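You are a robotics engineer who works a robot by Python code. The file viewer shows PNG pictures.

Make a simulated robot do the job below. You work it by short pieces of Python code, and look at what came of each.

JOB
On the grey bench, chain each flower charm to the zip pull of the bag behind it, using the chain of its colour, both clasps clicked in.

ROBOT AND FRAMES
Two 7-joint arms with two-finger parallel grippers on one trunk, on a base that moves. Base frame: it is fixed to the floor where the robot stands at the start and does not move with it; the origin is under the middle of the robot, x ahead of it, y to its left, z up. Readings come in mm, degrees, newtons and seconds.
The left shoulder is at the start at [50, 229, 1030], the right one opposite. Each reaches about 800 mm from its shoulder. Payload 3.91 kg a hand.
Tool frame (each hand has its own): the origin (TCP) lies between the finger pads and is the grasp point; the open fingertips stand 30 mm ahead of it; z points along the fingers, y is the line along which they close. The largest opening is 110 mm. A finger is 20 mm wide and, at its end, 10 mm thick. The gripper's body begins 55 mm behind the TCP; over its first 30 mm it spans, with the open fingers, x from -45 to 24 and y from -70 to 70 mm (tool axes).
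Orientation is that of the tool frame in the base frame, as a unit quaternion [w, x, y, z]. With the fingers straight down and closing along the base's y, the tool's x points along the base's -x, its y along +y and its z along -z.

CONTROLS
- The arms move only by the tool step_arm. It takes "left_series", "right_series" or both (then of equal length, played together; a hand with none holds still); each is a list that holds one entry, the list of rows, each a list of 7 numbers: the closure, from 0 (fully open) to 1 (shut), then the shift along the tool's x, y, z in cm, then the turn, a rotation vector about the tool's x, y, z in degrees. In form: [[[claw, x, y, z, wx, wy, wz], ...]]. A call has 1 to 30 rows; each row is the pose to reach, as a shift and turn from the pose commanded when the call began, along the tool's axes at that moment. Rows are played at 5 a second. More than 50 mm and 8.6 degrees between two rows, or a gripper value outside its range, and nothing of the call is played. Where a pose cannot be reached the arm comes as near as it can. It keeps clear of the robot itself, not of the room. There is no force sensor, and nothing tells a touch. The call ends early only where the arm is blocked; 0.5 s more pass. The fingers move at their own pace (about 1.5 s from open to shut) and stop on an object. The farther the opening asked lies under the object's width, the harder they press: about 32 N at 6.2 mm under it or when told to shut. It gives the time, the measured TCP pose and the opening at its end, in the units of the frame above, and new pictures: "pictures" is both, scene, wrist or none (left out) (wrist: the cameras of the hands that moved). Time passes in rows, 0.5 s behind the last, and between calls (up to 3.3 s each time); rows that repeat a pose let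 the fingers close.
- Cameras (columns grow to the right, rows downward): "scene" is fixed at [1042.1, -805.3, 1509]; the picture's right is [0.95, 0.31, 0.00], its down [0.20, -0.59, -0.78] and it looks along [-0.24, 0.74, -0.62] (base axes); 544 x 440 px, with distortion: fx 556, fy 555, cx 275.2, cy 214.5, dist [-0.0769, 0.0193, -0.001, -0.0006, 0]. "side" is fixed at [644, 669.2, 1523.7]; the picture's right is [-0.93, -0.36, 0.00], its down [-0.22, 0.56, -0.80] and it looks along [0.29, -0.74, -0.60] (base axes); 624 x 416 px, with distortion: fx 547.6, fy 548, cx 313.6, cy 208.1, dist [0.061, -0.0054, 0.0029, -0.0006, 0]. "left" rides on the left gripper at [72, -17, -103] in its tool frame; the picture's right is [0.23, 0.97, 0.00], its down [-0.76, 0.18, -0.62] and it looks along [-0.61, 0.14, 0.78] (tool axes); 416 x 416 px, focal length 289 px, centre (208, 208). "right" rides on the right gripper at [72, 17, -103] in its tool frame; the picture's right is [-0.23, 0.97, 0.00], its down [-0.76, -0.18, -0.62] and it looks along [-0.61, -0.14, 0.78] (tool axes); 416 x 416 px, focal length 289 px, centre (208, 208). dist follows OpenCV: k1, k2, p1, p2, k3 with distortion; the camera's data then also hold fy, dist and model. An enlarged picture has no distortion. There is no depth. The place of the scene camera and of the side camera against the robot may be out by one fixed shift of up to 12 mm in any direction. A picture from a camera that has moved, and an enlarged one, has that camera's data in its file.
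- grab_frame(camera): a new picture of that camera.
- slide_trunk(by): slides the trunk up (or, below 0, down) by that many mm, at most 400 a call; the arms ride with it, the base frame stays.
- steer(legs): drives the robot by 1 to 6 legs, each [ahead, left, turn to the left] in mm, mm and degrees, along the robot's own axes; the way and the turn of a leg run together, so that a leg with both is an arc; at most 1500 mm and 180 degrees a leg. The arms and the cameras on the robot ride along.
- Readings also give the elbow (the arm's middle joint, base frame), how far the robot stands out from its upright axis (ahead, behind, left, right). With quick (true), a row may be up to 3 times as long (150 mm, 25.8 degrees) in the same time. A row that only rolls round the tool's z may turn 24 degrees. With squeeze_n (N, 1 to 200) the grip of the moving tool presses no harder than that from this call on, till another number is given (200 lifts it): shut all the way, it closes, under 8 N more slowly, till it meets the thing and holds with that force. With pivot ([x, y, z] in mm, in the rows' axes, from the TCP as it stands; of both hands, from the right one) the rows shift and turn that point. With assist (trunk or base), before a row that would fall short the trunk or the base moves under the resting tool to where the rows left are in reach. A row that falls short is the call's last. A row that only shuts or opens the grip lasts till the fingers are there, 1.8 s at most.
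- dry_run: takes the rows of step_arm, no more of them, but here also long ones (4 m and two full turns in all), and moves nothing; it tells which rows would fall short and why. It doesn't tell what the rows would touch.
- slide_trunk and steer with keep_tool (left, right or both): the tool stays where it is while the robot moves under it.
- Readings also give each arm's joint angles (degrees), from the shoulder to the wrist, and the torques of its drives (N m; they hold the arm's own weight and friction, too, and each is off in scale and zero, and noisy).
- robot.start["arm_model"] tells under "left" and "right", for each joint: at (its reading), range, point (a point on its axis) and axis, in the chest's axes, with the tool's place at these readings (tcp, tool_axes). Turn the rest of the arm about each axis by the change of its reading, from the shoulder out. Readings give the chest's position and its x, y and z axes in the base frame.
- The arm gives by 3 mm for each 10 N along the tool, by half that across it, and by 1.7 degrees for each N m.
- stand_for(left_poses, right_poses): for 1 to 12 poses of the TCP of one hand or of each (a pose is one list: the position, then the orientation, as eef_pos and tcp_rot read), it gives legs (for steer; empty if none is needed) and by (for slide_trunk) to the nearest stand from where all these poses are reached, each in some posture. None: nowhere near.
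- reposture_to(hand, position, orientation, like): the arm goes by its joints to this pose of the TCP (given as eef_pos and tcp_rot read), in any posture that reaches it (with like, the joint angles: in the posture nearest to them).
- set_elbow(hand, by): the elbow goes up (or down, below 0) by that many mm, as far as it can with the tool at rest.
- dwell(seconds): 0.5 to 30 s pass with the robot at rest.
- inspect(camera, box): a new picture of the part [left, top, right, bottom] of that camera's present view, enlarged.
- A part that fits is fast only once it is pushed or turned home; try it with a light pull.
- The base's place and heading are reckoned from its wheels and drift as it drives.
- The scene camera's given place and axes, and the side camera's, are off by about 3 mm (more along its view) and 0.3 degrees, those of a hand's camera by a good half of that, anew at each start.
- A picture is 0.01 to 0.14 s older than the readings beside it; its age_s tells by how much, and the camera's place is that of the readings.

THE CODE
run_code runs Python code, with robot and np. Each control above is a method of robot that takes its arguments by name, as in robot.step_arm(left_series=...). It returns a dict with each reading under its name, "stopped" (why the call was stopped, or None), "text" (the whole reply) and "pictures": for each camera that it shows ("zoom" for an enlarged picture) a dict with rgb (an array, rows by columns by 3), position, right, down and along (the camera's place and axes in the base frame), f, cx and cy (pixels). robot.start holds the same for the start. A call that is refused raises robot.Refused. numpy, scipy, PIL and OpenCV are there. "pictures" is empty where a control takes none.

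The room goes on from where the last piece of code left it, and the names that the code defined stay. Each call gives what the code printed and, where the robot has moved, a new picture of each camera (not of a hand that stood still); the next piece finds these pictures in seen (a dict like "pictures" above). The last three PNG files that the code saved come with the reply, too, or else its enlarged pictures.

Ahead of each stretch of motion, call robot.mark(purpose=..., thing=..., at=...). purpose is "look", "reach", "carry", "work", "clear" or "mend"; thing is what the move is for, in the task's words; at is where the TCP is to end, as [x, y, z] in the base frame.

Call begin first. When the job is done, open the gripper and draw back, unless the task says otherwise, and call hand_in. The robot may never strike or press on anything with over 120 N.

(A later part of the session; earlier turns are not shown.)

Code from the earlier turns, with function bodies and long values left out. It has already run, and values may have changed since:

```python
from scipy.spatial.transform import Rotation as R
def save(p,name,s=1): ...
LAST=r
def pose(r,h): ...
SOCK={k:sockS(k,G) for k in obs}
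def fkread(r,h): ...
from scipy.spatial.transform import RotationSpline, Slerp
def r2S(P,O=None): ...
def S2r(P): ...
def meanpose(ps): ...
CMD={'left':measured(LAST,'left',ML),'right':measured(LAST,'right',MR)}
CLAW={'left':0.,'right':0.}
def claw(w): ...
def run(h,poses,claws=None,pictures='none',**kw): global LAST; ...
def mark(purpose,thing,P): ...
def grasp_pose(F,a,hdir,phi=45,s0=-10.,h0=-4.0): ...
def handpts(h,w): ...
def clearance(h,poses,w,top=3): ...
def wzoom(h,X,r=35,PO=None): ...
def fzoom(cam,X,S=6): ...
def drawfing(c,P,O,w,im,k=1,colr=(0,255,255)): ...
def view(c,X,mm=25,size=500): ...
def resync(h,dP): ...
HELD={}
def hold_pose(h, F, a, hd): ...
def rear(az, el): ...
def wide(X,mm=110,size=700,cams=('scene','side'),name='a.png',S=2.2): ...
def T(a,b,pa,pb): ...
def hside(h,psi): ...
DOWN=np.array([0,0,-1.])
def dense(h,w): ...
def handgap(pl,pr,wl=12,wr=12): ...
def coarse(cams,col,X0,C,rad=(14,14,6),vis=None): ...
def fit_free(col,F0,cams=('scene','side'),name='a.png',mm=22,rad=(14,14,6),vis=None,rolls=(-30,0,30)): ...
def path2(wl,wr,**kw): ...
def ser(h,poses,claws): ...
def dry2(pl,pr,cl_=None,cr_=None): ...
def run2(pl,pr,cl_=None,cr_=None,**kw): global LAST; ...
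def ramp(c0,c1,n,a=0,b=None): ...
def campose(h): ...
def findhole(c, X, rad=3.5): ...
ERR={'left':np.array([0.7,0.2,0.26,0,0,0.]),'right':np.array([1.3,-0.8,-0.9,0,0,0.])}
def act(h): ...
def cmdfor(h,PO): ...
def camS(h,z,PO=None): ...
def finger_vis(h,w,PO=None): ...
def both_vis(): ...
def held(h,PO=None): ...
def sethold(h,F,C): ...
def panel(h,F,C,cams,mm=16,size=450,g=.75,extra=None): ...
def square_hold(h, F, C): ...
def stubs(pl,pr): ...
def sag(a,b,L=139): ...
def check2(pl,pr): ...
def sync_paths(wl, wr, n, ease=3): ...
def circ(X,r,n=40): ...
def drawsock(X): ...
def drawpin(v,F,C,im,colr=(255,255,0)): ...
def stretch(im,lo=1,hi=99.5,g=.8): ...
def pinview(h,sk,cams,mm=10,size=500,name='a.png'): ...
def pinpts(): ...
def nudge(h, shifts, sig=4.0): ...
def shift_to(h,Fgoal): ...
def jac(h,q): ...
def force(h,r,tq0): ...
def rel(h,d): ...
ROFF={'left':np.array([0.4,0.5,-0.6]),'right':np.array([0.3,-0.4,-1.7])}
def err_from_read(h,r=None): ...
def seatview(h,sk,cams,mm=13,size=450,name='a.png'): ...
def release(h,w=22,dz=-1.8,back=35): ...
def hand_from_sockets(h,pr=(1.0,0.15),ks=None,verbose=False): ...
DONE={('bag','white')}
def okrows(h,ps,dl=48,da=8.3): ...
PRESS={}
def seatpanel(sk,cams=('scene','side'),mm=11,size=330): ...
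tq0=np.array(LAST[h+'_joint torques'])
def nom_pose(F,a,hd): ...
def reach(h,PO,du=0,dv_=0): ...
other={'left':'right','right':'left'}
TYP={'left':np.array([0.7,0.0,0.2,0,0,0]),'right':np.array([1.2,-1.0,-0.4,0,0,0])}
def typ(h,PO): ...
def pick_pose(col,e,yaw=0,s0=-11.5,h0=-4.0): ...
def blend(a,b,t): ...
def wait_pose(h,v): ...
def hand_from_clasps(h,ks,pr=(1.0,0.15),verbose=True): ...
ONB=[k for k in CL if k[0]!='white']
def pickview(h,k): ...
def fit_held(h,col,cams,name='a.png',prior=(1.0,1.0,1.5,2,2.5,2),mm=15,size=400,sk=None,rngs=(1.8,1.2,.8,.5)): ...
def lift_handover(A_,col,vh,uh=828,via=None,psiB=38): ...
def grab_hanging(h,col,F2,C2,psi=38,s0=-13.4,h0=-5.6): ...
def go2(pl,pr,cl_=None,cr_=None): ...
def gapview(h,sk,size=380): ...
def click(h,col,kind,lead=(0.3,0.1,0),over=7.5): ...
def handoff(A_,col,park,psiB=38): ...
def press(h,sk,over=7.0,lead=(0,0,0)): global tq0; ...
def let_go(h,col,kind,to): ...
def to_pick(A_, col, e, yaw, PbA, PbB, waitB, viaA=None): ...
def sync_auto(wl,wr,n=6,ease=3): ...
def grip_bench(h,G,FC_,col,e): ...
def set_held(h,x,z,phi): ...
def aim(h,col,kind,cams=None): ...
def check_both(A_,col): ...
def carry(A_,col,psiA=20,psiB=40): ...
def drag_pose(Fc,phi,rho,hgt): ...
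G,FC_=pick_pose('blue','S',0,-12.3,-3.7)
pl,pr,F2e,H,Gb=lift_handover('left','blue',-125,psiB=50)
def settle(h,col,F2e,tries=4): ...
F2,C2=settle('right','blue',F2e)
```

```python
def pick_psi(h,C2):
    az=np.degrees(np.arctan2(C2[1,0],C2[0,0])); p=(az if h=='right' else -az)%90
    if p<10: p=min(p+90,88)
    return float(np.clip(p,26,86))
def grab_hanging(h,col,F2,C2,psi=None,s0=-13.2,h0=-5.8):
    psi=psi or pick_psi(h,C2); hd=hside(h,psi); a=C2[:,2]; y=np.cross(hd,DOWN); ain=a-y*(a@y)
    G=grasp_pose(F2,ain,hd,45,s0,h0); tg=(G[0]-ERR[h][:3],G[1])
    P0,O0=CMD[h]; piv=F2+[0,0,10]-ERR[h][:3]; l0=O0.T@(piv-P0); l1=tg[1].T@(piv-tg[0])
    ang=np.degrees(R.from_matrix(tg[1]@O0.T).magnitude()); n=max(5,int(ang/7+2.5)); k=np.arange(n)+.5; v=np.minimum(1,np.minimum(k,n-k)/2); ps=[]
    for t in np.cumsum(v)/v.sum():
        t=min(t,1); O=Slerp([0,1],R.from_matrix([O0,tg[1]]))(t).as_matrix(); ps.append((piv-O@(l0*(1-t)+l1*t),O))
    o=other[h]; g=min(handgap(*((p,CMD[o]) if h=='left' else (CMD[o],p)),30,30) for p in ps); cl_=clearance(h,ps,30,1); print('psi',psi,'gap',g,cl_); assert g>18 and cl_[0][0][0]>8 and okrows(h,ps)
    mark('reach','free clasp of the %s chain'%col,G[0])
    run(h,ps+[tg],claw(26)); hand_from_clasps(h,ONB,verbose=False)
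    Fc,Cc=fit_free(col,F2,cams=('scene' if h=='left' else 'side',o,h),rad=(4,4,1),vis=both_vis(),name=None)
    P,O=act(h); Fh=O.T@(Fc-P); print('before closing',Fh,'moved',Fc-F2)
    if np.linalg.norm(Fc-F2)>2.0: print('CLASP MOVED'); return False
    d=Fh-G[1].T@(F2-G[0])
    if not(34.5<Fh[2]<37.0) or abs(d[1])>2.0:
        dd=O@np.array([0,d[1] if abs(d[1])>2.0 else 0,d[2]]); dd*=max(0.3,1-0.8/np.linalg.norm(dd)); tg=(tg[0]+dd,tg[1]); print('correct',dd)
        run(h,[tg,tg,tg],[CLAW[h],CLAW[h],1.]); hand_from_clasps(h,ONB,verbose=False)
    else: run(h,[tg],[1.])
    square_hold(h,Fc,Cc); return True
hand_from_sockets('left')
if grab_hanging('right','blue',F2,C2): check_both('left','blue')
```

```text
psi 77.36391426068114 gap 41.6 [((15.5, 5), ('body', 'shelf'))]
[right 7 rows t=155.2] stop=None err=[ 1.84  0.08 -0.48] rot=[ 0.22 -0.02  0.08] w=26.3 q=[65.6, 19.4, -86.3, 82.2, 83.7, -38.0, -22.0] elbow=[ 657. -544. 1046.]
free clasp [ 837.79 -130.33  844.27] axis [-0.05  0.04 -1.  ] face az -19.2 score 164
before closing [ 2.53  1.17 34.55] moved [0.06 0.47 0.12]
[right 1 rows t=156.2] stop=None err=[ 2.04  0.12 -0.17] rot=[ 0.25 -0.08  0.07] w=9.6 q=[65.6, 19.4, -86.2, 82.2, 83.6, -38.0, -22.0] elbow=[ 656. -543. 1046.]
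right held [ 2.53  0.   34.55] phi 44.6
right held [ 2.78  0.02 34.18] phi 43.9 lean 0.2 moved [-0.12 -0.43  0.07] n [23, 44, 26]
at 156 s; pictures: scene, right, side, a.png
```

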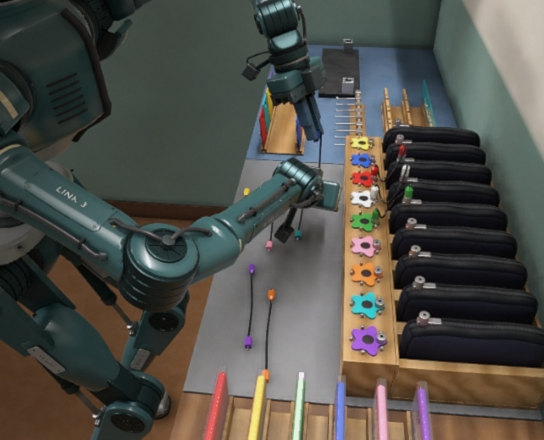

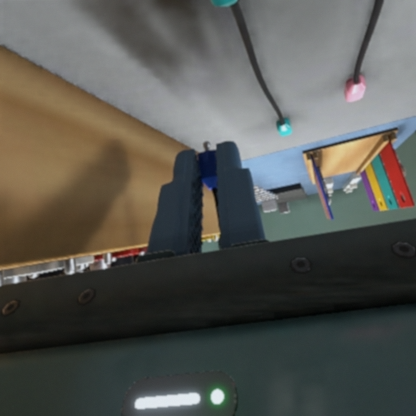

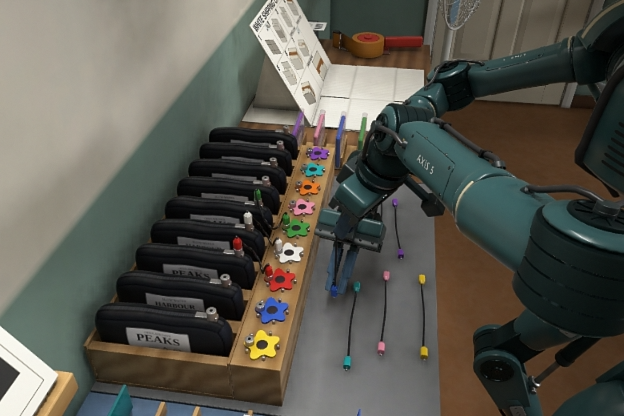

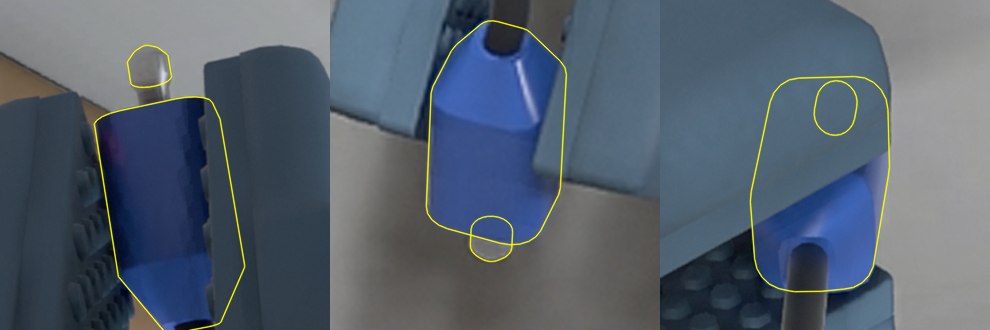

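```python
def carry(A_,col,psiA=20,psiB=40,k=0.5):
    B_=other[A_]; sg=1 if A_=='left' else -1; bg=SOCK['bag',col]; ch=SOCK['charm',col]
    for h in(A_,B_): square_hold(h,*held(h))
    Fa=held(A_)[0]; Fb=held(B_)[0]; z=CMD[B_][1][:,2]; psi0=abs(np.degrees(np.arctan2(z[1],z[0])))
    hv=typ(A_,hold_pose(A_,bg+[0,0,14],DOWN,hside(A_,psiA)))
    W=typ(B_,hold_pose(B_,ch+[-10,-93*sg,42],DOWN,hside(B_,psiB)))
    dv=(bg[1]-Fa[1])*k
    wa=[hold_pose(A_,[Fa[0]+30,Fa[1]+dv+4*sg,997],rear(-28*sg,77),hside(A_,28)),(hv[0]+[-4,0,16],hv[1]),hv]
    wb=[hold_pose(B_,[Fb[0]+8,Fb[1]+dv-50*sg,917],DOWN,hside(B_,(psiB+psi0)/2)),(W[0]+[-3,0,4],W[1]),W]
    pl,pr=sync_auto(*((wa,wb) if A_=='left' else (wb,wa)),14,3.5)
    sp=[np.linalg.norm(np.subtract(*stubs(a,b))) for a,b in zip(pl,pr)]; g=min(handgap(a,b) for a,b in zip(pl,pr))
    print('rows',len(pl),'gap',g,'span',np.round(sp).astype(int),clearance('left',pl,10,1),clearance('right',pr,10,1))
    assert max(sp)<139.5 and g>18
    mark('carry','%s chain to the zip pull'%col,hv[0]-[0,0,14]); go2(pl,pr)
    hand_from_sockets(B_); aim(A_,col,'bag')
TYP['right']=np.array([0.6,-0.2,-0.4,0,0,0]); TYP['left']=np.array([0.7,-0.4,-0.4,0,0,0])
carry('left','blue')
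```

```text
left held [ 1.5  0.  35.4] phi 45.0
right held [ 2.78  0.   34.18] phi 43.9
rows 14 gap 43.1 span [135 129 120 109 101  99 101 104 108 112 115 115 114 113] [((12.0, 13), ('fing', 'pulls'))] [((17.4, 0), ('body', 'shelf'))]
[left 14 rows t=159.5] stop=None err=[ 0.67 -1.05 -1.49] rot=[0.01 0.12 0.08] w=9.6 q=[94.9, 43.9, -105.9, 87.8, 68.1, -38.0, 37.5] elbow=[ 616.  197. 1188.]
[right 14 rows t=159.5] stop=None err=[-0.58 -0.23  0.5 ] rot=[ 0.11 -0.14  0.07] w=9.6 q=[75.3, 11.2, -81.7, 80.0, 51.4, -54.5, 34.9] elbow=[ 685. -502. 1098.]
[('bag', 'yellow'), ('bag', 'blue')] max res 0.2 vision-read [-0.39  0.65  0.74 -0.03  0.    0.03]
left held [ 1.5  0.  35.4] phi 45.0
left held [ 1.73 -0.04 35.23] phi 45.0 lean -0.0 moved [-0.29  0.06 -0.04] n [25, 16]
left head px [193. 270.] hole px [207. 131.]
scene head px [608. 133.] hole px [592. 267.]
right head px [1019.  271.] hole px [981. 129.]
pin head - socket [-0.2   0.57  7.36]
at 160 s; pictures: scene, right, left, side, a.png
```

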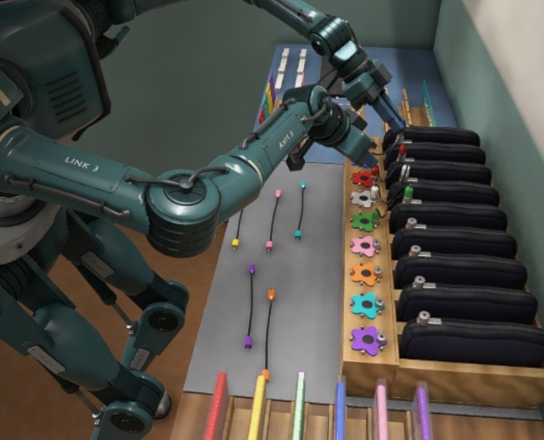

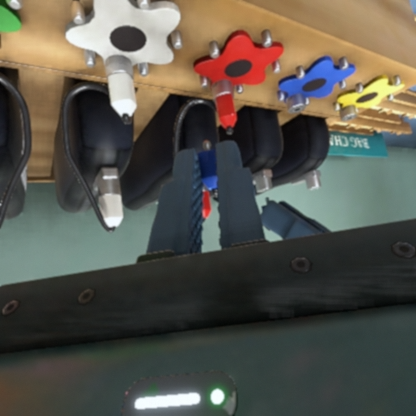

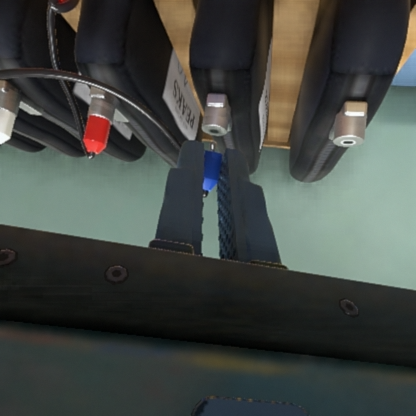

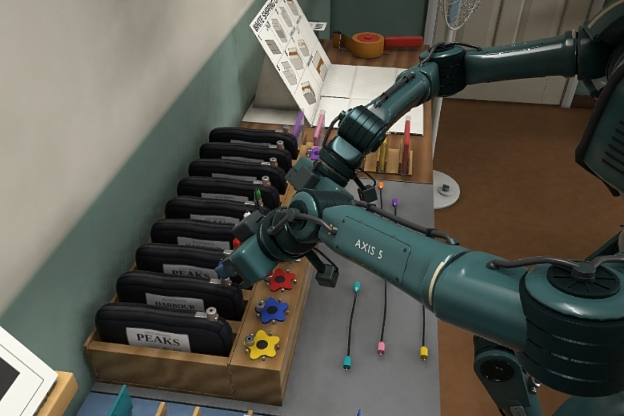

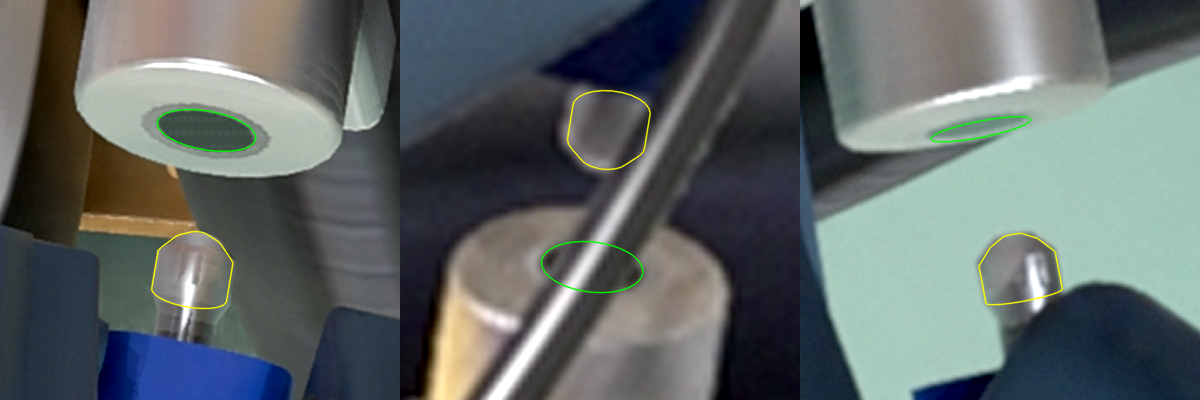

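```python
click('left','blue','bag',lead=(0.2,0,0),over=8.5)
```

```text
[left 5 rows t=161.0] stop=None err=[ 0.36 -1.6   1.55] rot=[ 0.   -0.12  0.11] w=9.6 q=[93.9, 43.7, -105.9, 87.6, 66.5, -37.3, 38.5] elbow=[ 613.  197. 1183.]
entry: give [-0.38 -0.65  3.51] face [-0.06 -0.65  6.4 ]
NOT ENTERED
at 161 s; pictures: scene, left, side, a.png
```

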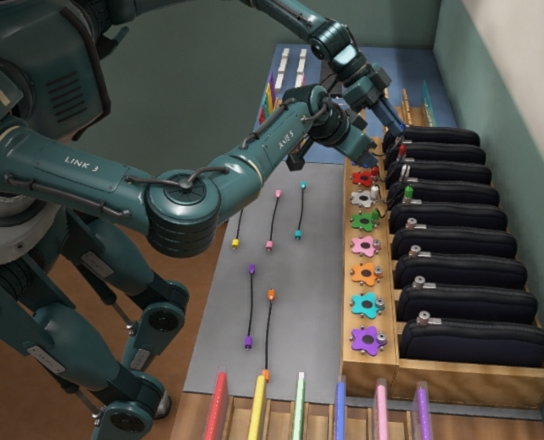

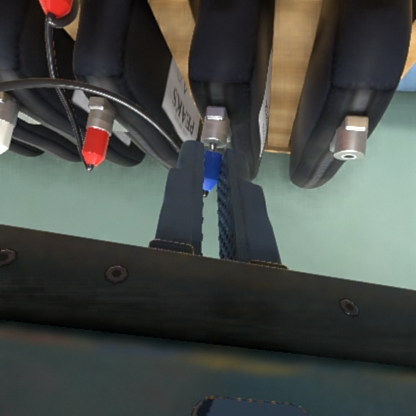

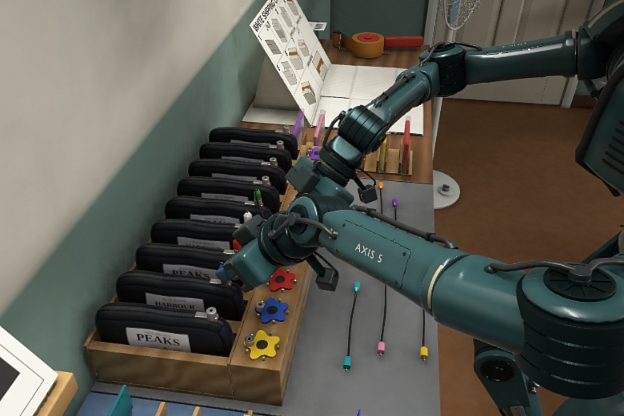

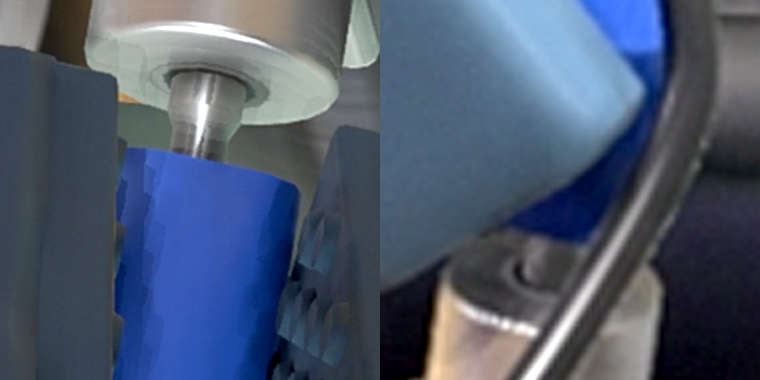

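```python
def finish(h,col,kind,over=8.5):
    sk=SOCK[kind,col]; nm='zip pull' if kind=='bag' else '%s charm'%col; base,e0,dv=PRESS[h]; at=lambda z:(base[0]+[0,0,z],base[1])
    run(h,[at(z) for z in (0,-3,-6,-over,-over)])
    e=err_from_read(h); ERR[h]=e+dv; print('pressed: give',e[:3]-e0[:3],'face',held(h)[0]-sk,'force',force(h,LAST,tq0))
    a=gapview(h,sk)
    mark('work','light pull on the %s clasp in the %s'%(col,nm),base[0]+[0,0,2])
    run(h,[at(z) for z in (-4,0,1.8,1.8)])
    ERR[h]=err_from_read(h)+dv; print('pulled: face',held(h)[0]-sk)
    save(np.hstack([a,gapview(h,sk)]),'a.png'); DONE.add((kind,col))
def click(h,col,kind,lead=(0.1,0,0),over=8.5):
    global tq0
    sk=SOCK[kind,col]; nm='zip pull' if kind=='bag' else '%s charm'%col
    mark('work','click the %s clasp into the %s'%(col,nm),shift_to(h,sk)[0])
    tq0=np.array(LAST[h+'_joint torques']); e0=err_from_read(h); dv=ERR[h]-e0
    base=shift_to(h,sk+np.array(lead)); z0=held(h)[0][2]-sk[2]; at=lambda z:(base[0]+[0,0,z],base[1]); PRESS[h]=(base,e0,dv)
    run(h,[at(z) for z in (z0-1.5,9.5,7.0,4.5,2.2)])
    e=err_from_read(h); ERR[h]=e+dv; d=held(h)[0]-sk; print('entry: give',e[:3]-e0[:3],'face',d)
    if d[2]>6.7 or np.linalg.norm(d[:2])>2.0:
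        print('CHECK ENTRY'); save(gapview(h,sk),'a.png'); return False
    finish(h,col,kind,over); return True
finish('left','blue','bag')
```

```text
[left 5 rows t=162.0] stop=None err=[ 1.05 -1.38  6.14] rot=[-0.19 -0.74  0.11] w=9.6 q=[92.7, 43.8, -105.7, 87.6, 64.5, -36.3, 39.7] elbow=[ 610.  197. 1179.]
pressed: give [ 0.28 -0.33  8.19] face [ 0.89 -0.39  0.06] force [2.48 0.53 9.95]
[left 4 rows t=163.7] stop=None err=[ 0.04 -2.92 -1.06] rot=[0.04 0.3  0.04] w=9.6 q=[93.3, 43.6, -105.5, 87.7, 66.2, -37.6, 38.6] elbow=[ 613.  198. 1181.]
pulled: face [-0.45 -1.58  2.29]
at 164 s; pictures: scene, left, side, a.png
```

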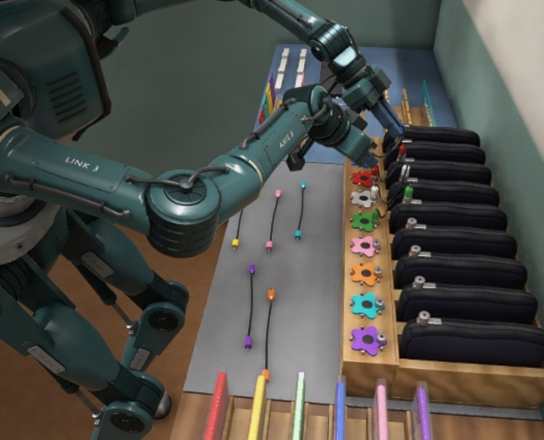

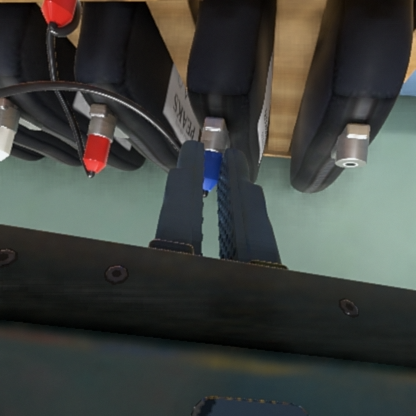

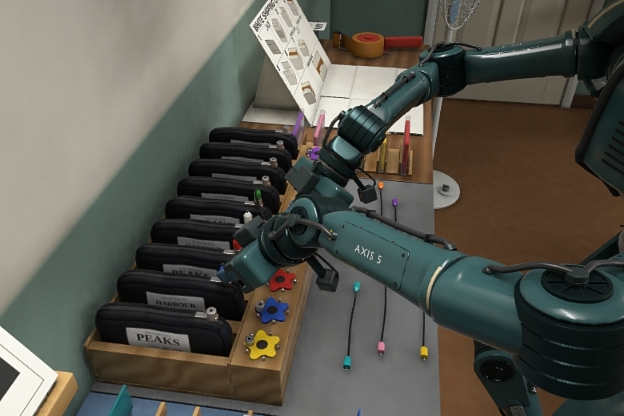

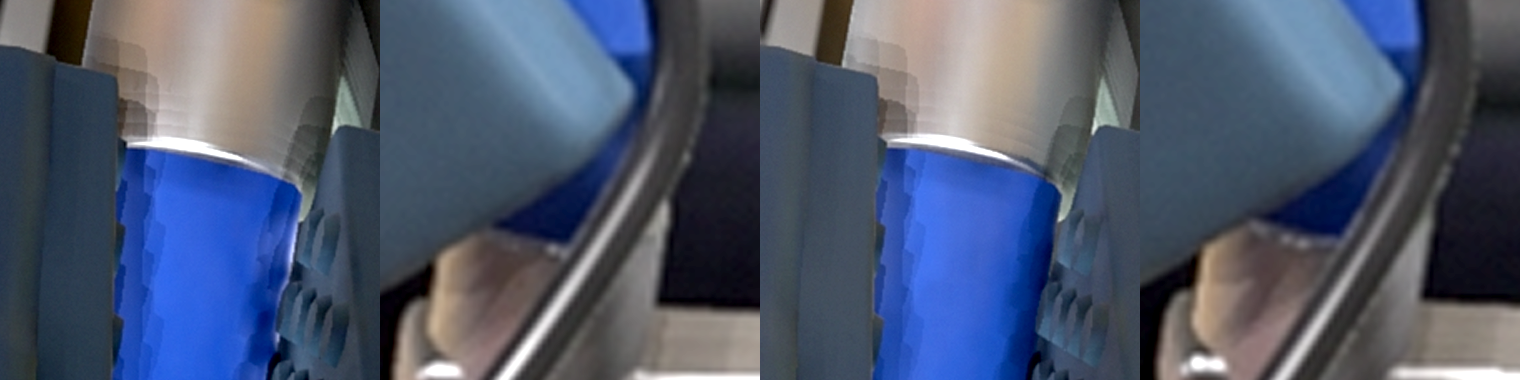

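```python
handoff('left','blue',nom_pose([835,55,990],DOWN,hside('left',38)))
aim('right','blue','charm')
```

```text
[left 2 rows t=165.1] stop=None err=[ 0.41 -1.3  -0.67] rot=[0.01 0.1  0.12] w=20.6 q=[93.0, 43.7, -105.5, 87.5, 66.0, -37.2, 38.5] elbow=[ 615.  196. 1182.]
rows 12 gap 44.9 [((29.4, 0), ('fing', 'pulls'))] [((13.3, 7), ('fing', 'bags'))]
[left 12 rows t=167.8] stop=None err=[-1.63 -2.48  0.19] rot=[-0.02 -0.27  0.14] w=20.6 q=[99.5, 80.6, -105.0, 114.5, 94.0, -39.2, -7.2] elbow=[ 447.  296. 1182.]
[right 12 rows t=167.8] stop=None err=[0.8  1.48 1.69] rot=[ 0.11 -0.33 -0.1 ] w=9.5 q=[74.1, -8.6, -83.3, 56.5, 47.7, -50.5, 36.0] elbow=[ 675. -395. 1091.]
[('charm', 'yellow'), ('charm', 'blue')] max res 0.2 vision-read [-0.39  0.27  1.04  0.01  0.    0.03]
right held [ 2.78  0.   34.18] phi 43.9
right held [ 2.85 -0.15 34.42] phi 44.0 lean 0.1 moved [ 0.19 -0.05 -0.22] n [23, 21]
right head px [226. 297.] hole px [174. 103.]
side head px [586. 140.] hole px [614. 259.]
pin head - socket [0.5  1.42 9.98]
at 168 s; pictures: scene, right, left, side, a.png
```

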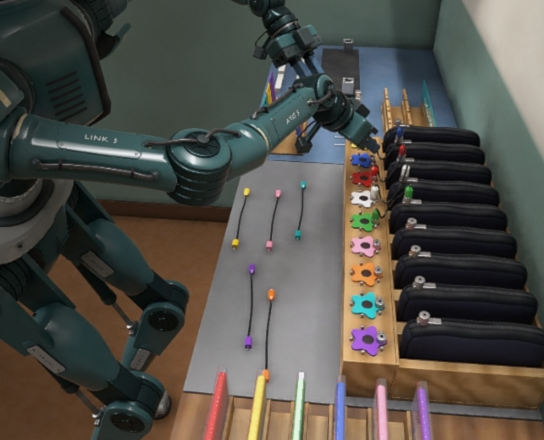

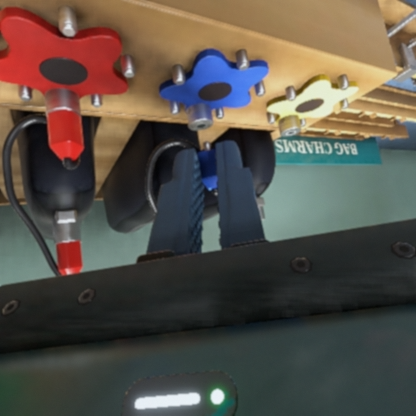

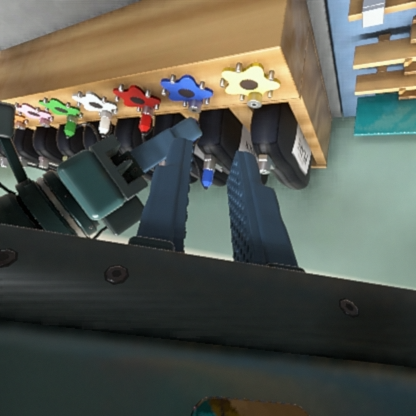

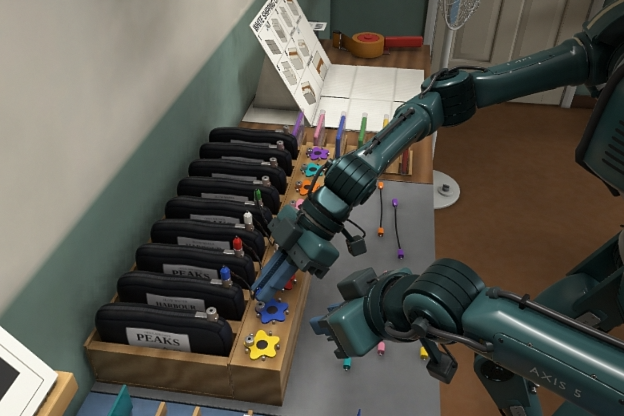

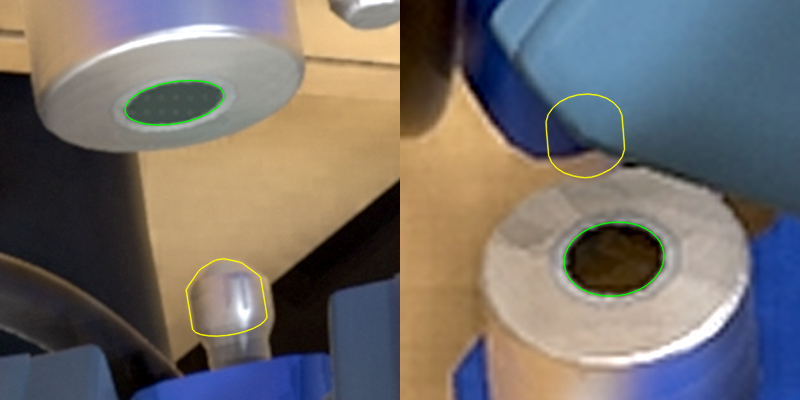

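```python
nudge('right',{'right':(4,2),'side':(4,None)})
click('right','blue','charm',lead=(0.1,0.2,0))
```

```text
nudge [-0.23  0.07  0.19] [-0.03 -0.04 -0.05]
[right 5 rows t=169.2] stop=None err=[1.28 0.2  5.99] rot=[ 0.3  -0.6   0.05] w=9.5 q=[72.9, -8.1, -83.7, 56.6, 46.4, -49.2, 36.3] elbow=[ 676. -396. 1082.]
entry: give [ 0.58 -1.46  3.7 ] face [ 0.77 -1.1   6.04]
[right 5 rows t=170.3] stop=None err=[ 1.54 -0.1   9.57] rot=[ 0.42 -0.92  0.05] w=9.5 q=[73.6, -8.0, -85.6, 56.4, 47.3, -47.9, 37.2] elbow=[ 674. -399. 1084.]
pressed: give [ 0.31 -1.56  7.84] face [ 0.63 -1.13 -0.39] force [ 3.13  0.63 18.87]
[right 4 rows t=171.6] stop=None err=[0.8  0.   1.37] rot=[-0.14  0.13 -0.05] w=9.5 q=[74.0, -8.2, -85.1, 56.2, 48.6, -49.2, 36.4] elbow=[ 674. -397. 1085.]
pulled: face [-0.35 -1.15  0.98]
at 172 s; pictures: scene, right, side, a.png
```

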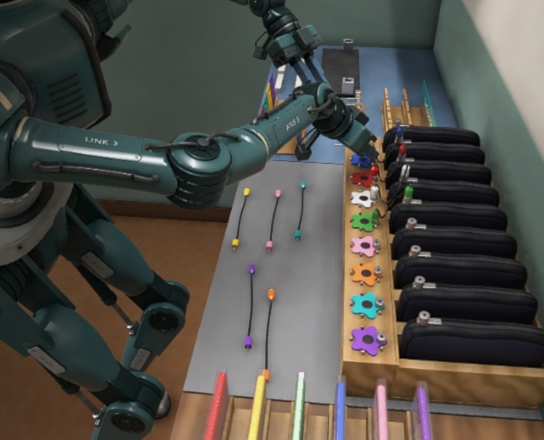

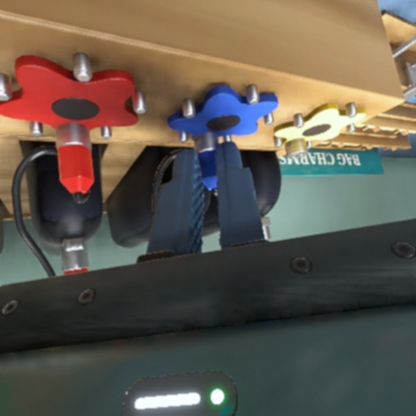

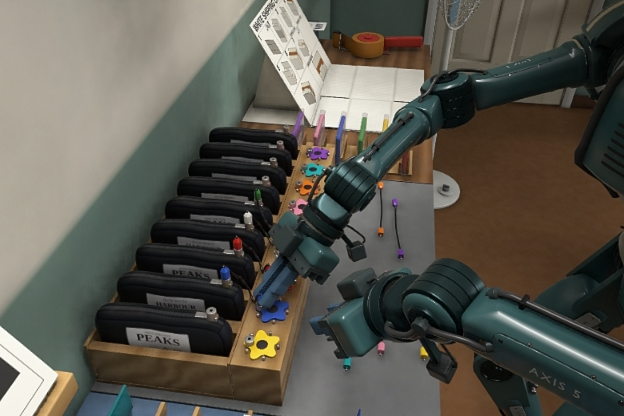

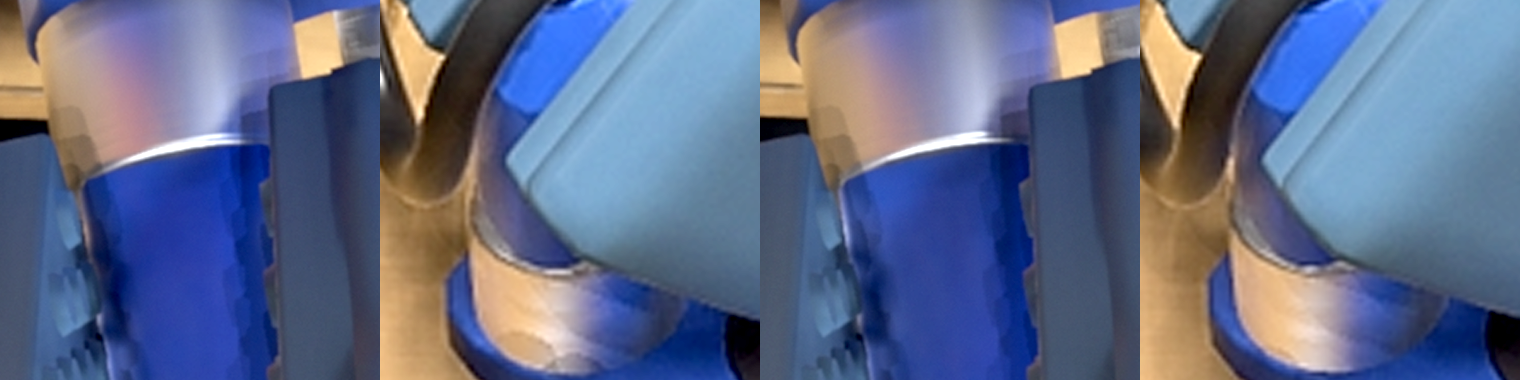

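```python
SH=np.array([0,80.,0])
G,FC_=pick_pose('yellow','S',0,-12.3,-3.7); upL=(G[0]+[0,0,70]-SH,G[1])
wR=nom_pose(np.array([835,-330,935])-SH,DOWN,hside('right',55))
Pb=let_go('right','blue','charm',wR[0])
mb=blend(Pb,wR,.5); mb=(mb[0]+[-10,0,25],mb[1]); m=blend(CMD['left'],upL,.45); m=(m[0]+[0,60,45],m[1])
pl,pr=sync_auto([blend(CMD['left'],m,.03),blend(CMD['left'],m,.6),blend(m,upL,.6),upL],[Pb,mb,blend(mb,wR,.95),wR],12)
print(len(pl),[int(handgap(a,b,22,25)) for a,b in zip(pl,pr)],clearance('left',pl,22,2),clearance('right',pr[3:],25,2))
print(robot.dry_run(left_series=ser('left',pl,None)[0],right_series=ser('right',pr,None)[0])['text'])
```

```text
[right 2 rows t=172.3] stop=None err=[ 0.88 -0.12  1.64] rot=[-0.2   0.02 -0.05] w=20.8 q=[74.0, -8.2, -85.2, 56.2, 48.5, -49.2, 36.4] elbow=[ 674. -397. 1085.]
22 [75, 75, 94, 126, 156, 183, 200, 211, 219, 224, 226, 225, 222, 216, 208, 196, 181, 167, 154, 138, 128, 125] [((68.0, 3), ('fing', 'rack')), ((71.6, 21), ('fing', 'bench'))] [((45.6, 0), ('fing', 'charms')), ((50.4, 18), ('cam', 'holder'))]
every row is in reach
at 172 s; pictures: scene, right, side
```

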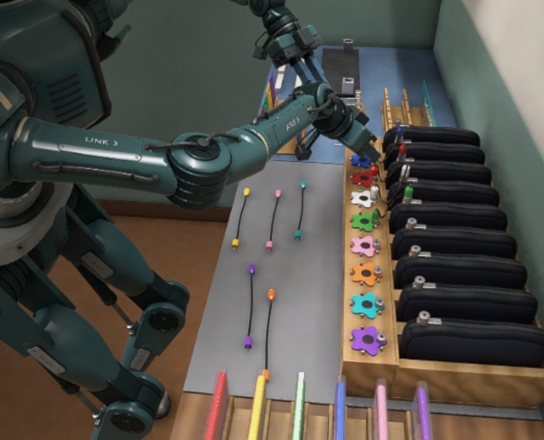

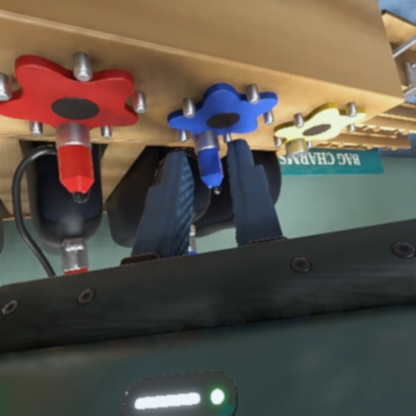

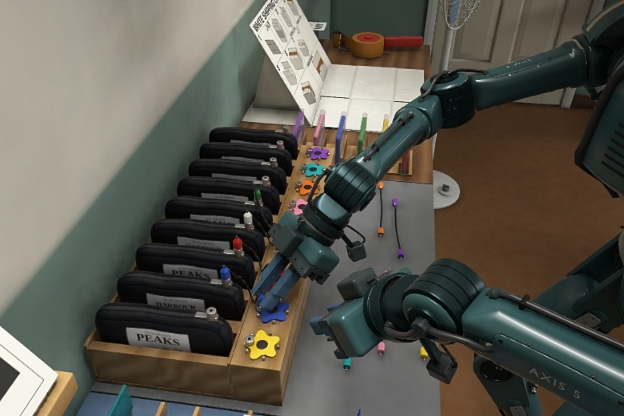

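```python
mark('reach','yellow chain',G[0]); run2(pl,pr,claw(22),ramp(CLAW['right'],claw(30),len(pr),5))
def shift_base(left,ahead=0.):
    global LAST
    e0={h:err_from_read(h) for h in CMD}
    r=robot.steer(legs=[[float(ahead),float(left),0.]]); LAST=r; print(r['stopped'],r['robot x, y, heading'],r['time_s'])
    for h in CMD:
        P,O=meanpose([r2S(*pose(r,h)),r2S(*fkread(r,h)),campose(h)]); O2=R.from_rotvec(-np.radians(e0[h][3:])).as_matrix()@O; P2=P+ROFF[h]-e0[h][:3]
        print(h,'moved',P2-CMD[h][0],np.degrees(R.from_matrix(O2@CMD[h][1].T).as_rotvec())); CMD[h]=(P2,O2)
shift_base(80)
for h in CMD:
    e=err_from_read(h); hand_from_clasps(h,ONB,pr=(3,.4))
pickview('left',('yellow','S'))
```

```text
[left 22 rows t=177.2] stop=None err=[ 0.24 -0.78 -1.26] rot=[ 0.23  0.12 -0.12] w=21.3 q=[68.8, 30.6, -93.3, 113.4, 73.5, -40.1, 171.8] elbow=[ 638.  137. 1068.]
[right 22 rows t=177.2] stop=None err=[ 0.08 -0.32  0.82] rot=[ 0.01 -0.23  0.06] w=29.5 q=[71.7, 66.7, -82.5, 111.7, 90.2, -39.7, -14.9] elbow=[ 519. -740. 1132.]
None [357.4, -83.5, 12.8] 178.8
left moved [-0.82 80.15 -0.32] [-0.01 -0.11 -0.07]
right moved [-1.15 80.58 -0.28] [0.04 0.04 0.04]
[('yellow', 'S'), ('pink', 'S'), ('purple', 'N')] vision-read [ 0.02 -0.5   0.04  0.02  0.02  0.22] ERR [ 0.43 -0.52 -2.08  0.24  0.14  0.06]
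[('teal', 'N'), ('teal', 'S')] vision-read [ 0.36 -2.02  1.64 -0.05 -0.01  0.11] ERR [ 0.48 -2.5   0.69 -0.08 -0.24  0.21]
at 179 s; pictures: scene, right, left, side, a.png
```

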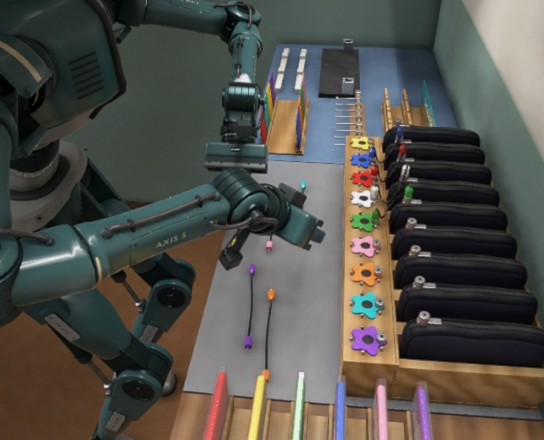

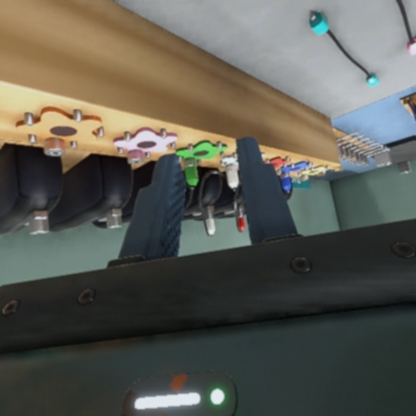

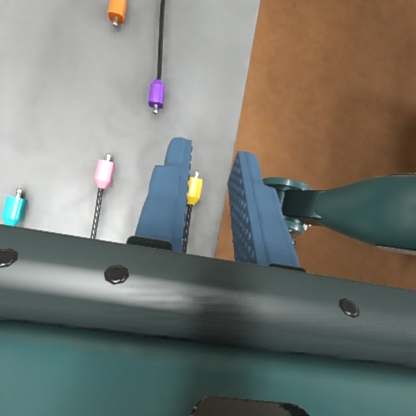

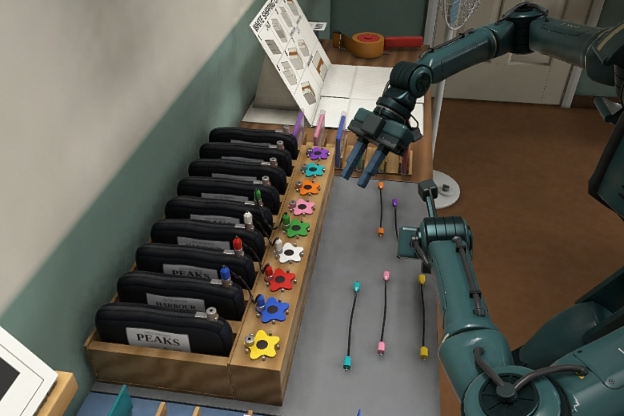

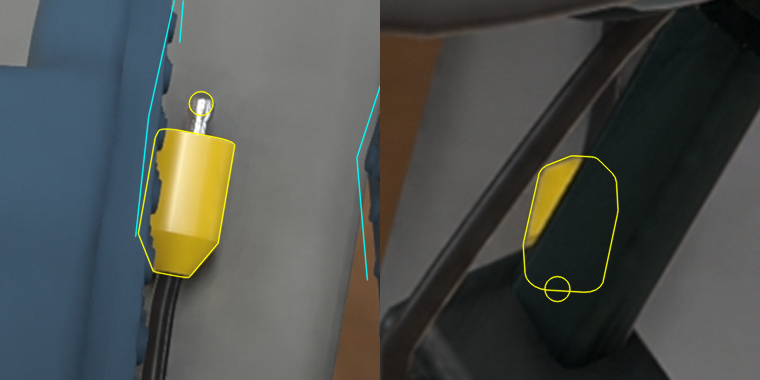

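```python
ERR['left'][:3]+=[0,0,0.8]
grip_bench('left',G,FC_,'yellow','S')
def lift_handover(A_,col,vh,uh=828,F_mid=None,t_mid=.55,psiB=60):
    B_=other[A_]; sg=1 if A_=='left' else -1
    square_hold(A_,*held(A_))
    H=typ(A_,hold_pose(A_,[uh,vh,985],rear(-30*sg,68),hside(A_,30)))
    Fh,Ch=held(A_,(H[0]+TYP[A_][:3],H[1])); F2e=Fh-22*Ch[:,2]+[1.8,-.7*sg,-160]
    Gb=grasp_pose(F2e,DOWN,hside(B_,psiB),45,-13.5,-5.8); Bpre=typ(B_,(Gb[0]+hside(B_,psiB)*34,Gb[1]))
    P,O=CMD[A_]; w1=(P+[-1,6*sg,26],blend(CMD[A_],H,.03)[1]); w2=blend(w1,H,t_mid)
    w2=(w2[0]+[-12,0,12] if F_mid is None else np.array(F_mid)-w2[1]@HELD[A_][0],w2[1])
    b=CMD[B_]; wa=[w1,w2,H]; wb=[blend(b,Bpre,.02),blend(b,Bpre,.3),Bpre]
    pl,pr=sync_auto(*((wa,wb) if A_=='left' else (wb,wa)),14,4)
    pa,pb=(pl,pr) if A_=='left' else (pr,pl)
    g=min(handgap(a,b,*((12,30) if A_=='left' else (30,12))) for a,b in zip(pl,pr)); ca,cb=clearance(A_,pa[2:],10,2),clearance(B_,pb,30,2)
    print(len(pl),'gap',g,ca,cb); assert g>25 and ca[0][0][0]>10 and cb[0][0][0]>10
    return pl,pr,F2e,H,Gb
pl,pr,F2e,H,Gb=lift_handover('left','yellow',-25,uh=815,F_mid=[705,-85,975],t_mid=.7)
print([held('left',p)[0].round().tolist() for p in pl[::2]])
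print(robot.dry_run(left_series=ser('left',pl,None)[0],right_series=ser('right',pr,None)[0])['text'])
```

```text
[left 10 rows t=181.2] stop=None err=[-1.35 -0.73 -0.63] rot=[ 0.24  0.07 -0.21] w=21.3 q=[62.3, 29.0, -97.2, 106.4, 70.1, -34.0, 166.5] elbow=[ 624.  210. 1039.]
before closing [ 2.13 -0.75 35.99] corner above bench 1.0
[left 1 rows t=182.0] stop=None err=[-1.56 -1.88 -0.79] rot=[ 0.18  0.08 -0.21] w=9.6 q=[62.2, 28.8, -97.1, 106.3, 70.0, -34.0, 166.6] elbow=[ 627.  212. 1036.]
left held [ 1.38  0.   35.27] phi 45.2
left held [ 1.37  0.01 35.25] phi 45.2 lean 0.0 moved [-0.01  0.03  0.  ] n [21, 0]
left held [ 1.37  0.   35.25] phi 45.2
21 gap 63.8 [((41.5, 0), ('fing', 'bench')), ((80.3, 0), ('bulge', 'bench'))] [((43.5, 20), ('fing', 'bench')), ((49.1, 15), ('fing', 'shelf'))]
[[688.0, -235.0, 814.0], [686.0, -222.0, 848.0], [686.0, -198.0, 888.0], [687.0, -173.0, 919.0], [689.0, -149.0, 942.0], [694.0, -123.0, 960.0], [701.0, -97.0, 972.0], [718.0, -70.0, 978.0], [765.0, -46.0, 983.0], [802.0, -30.0, 985.0], [814.0, -25.0, 985.0]]
every row is in reach
at 182 s; pictures: scene, left, side, a.png
```

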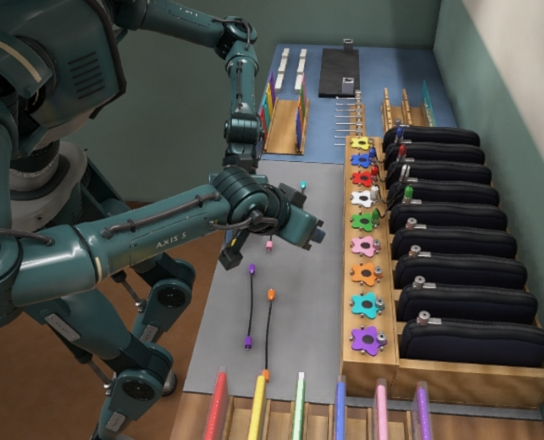

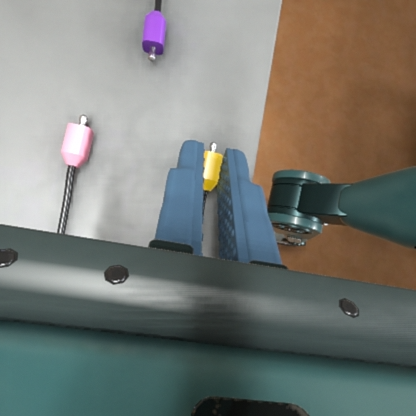

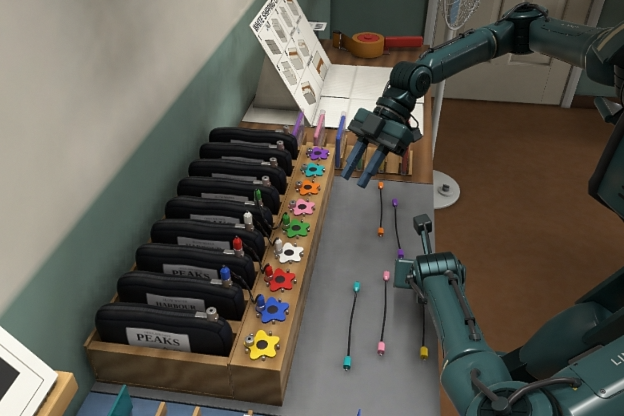

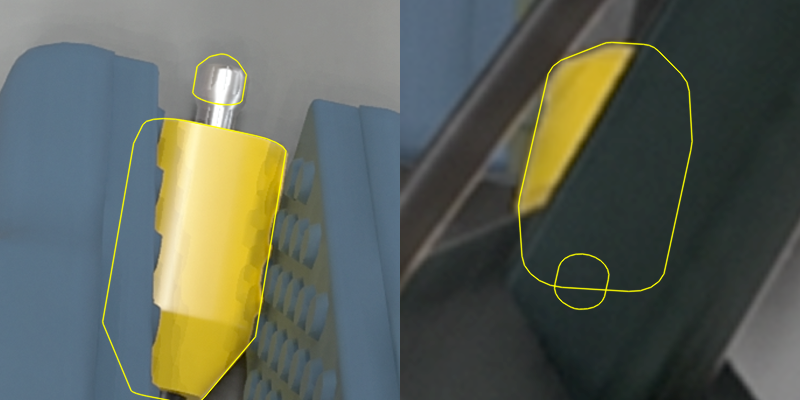

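```python
mark('carry','yellow chain',H[0]); run2(pl,pr);
```

```text
[left 21 rows t=186.7] stop=None err=[ 2.92 -2.24 -0.55] rot=[-0.    0.23  0.16] w=9.5 q=[98.2, 45.8, -96.1, 113.5, 80.8, -69.4, 39.9] elbow=[ 604.  286. 1204.]
[right 21 rows t=186.7] stop=None err=[ 0.38 -0.18 -2.36] rot=[-0.06 -0.19  0.02] w=29.5 q=[61.6, 22.5, -86.8, 98.7, 45.5, -43.9, 24.7] elbow=[ 642. -482. 1037.]
at 187 s; pictures: scene, right, left, side
```

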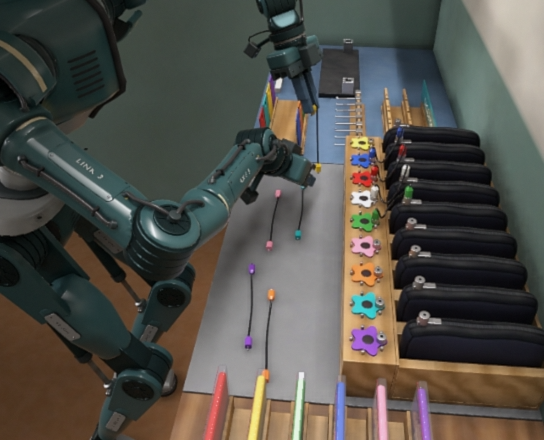

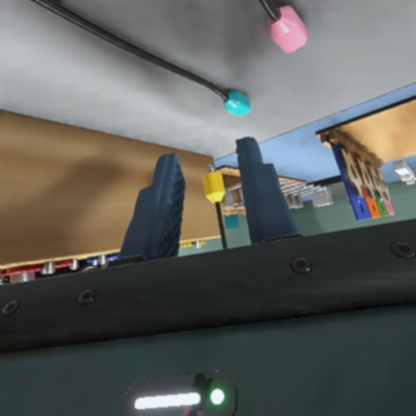

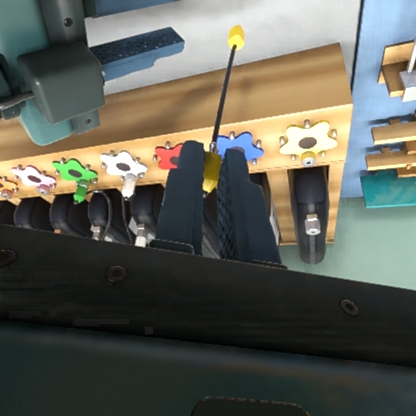

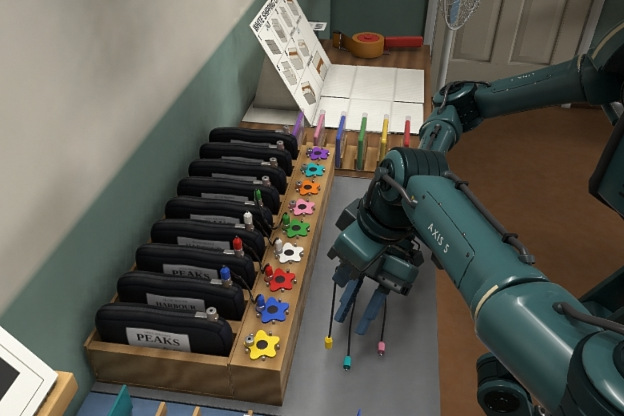

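```python
F2,C2=settle('right','yellow',F2e); print(F2-F2e,pick_psi('right',C2))
```

```text
free clasp [828.95 -27.52 844.93] axis [-0.07  0.01 -1.  ] face az -16.8 score 160
free clasp [828.12 -28.24 844.93] axis [-0.07  0.02 -1.  ] face az -24.8 score 171
free clasp [827.92 -28.53 844.89] axis [-0.07  0.01 -1.  ] face az -24.9 score 172
[ 3.98  1.29 -0.51] 65.09595549420895
at 189 s; pictures: scene, side, a.png
```

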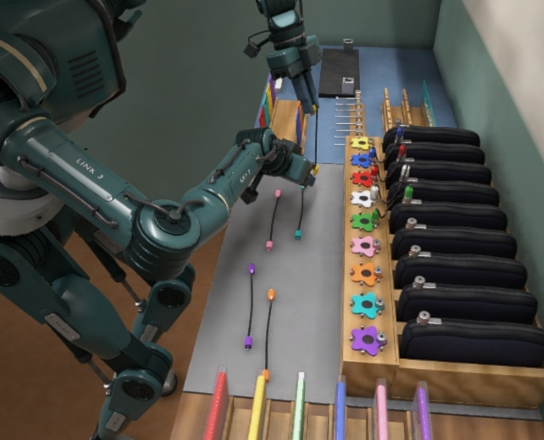

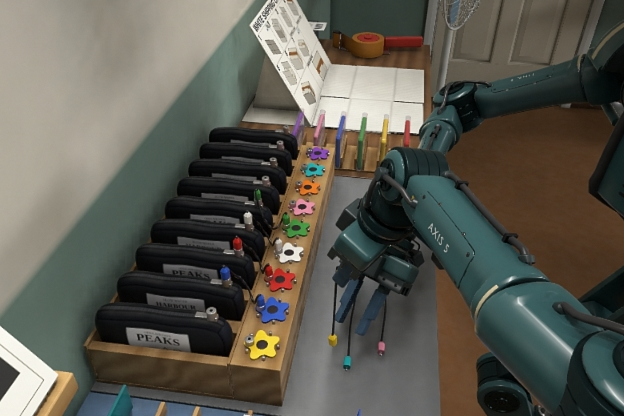

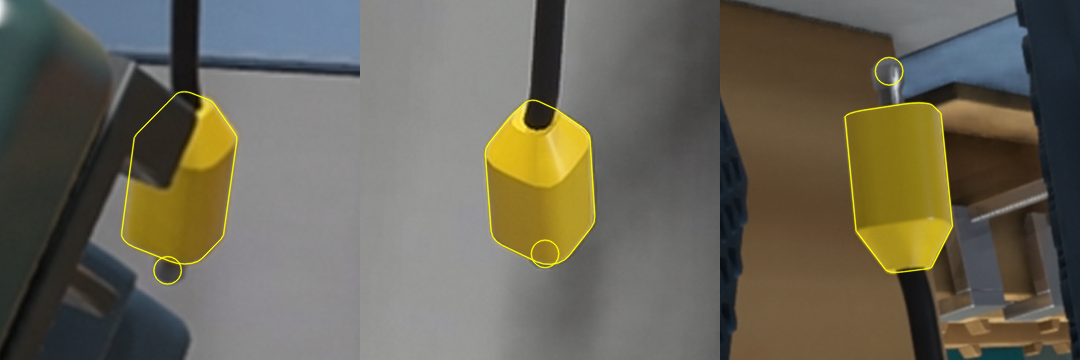

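```python
hand_from_sockets('left',verbose=True)
if grab_hanging('right','yellow',F2,C2,s0=-13.4,h0=-5.6): check_both('left','yellow')
```

```text
[('charm', 'yellow'), ('charm', 'pink'), ('bag', 'yellow')] max res 0.6 vision-read [-1.06  0.48  0.17 -0.04 -0.    0.09]
psi 65.09595549420895 gap 30.6 [((37.7, 4), ('fing', 'shelf'))]
[right 6 rows t=191.1] stop=None err=[ 0.9  -0.25 -0.78] rot=[ 0.1  -0.11  0.23] w=25.7 q=[65.5, 16.3, -88.1, 88.4, 58.1, -40.8, 12.2] elbow=[ 661. -451. 1050.]
free clasp [828.04 -28.29 844.98] axis [-0.07  0.02 -1.  ] face az -25.9 score 141
before closing [ 3.32  0.05 36.75] moved [0.12 0.23 0.08]
[right 1 rows t=191.9] stop=None err=[ 1.43 -0.36 -0.92] rot=[ 0.09 -0.18  0.26] w=9.6 q=[65.5, 16.3, -88.1, 88.3, 58.1, -40.7, 12.0] elbow=[ 661. -451. 1050.]
right held [ 3.32  0.   36.75] phi 45.0
right held [ 3.52 -0.25 36.6 ] phi 45.0 lean -0.2 moved [ 0.13 -0.33 -0.03] n [21, 44, 18]
at 192 s; pictures: scene, right, side, a.png
```

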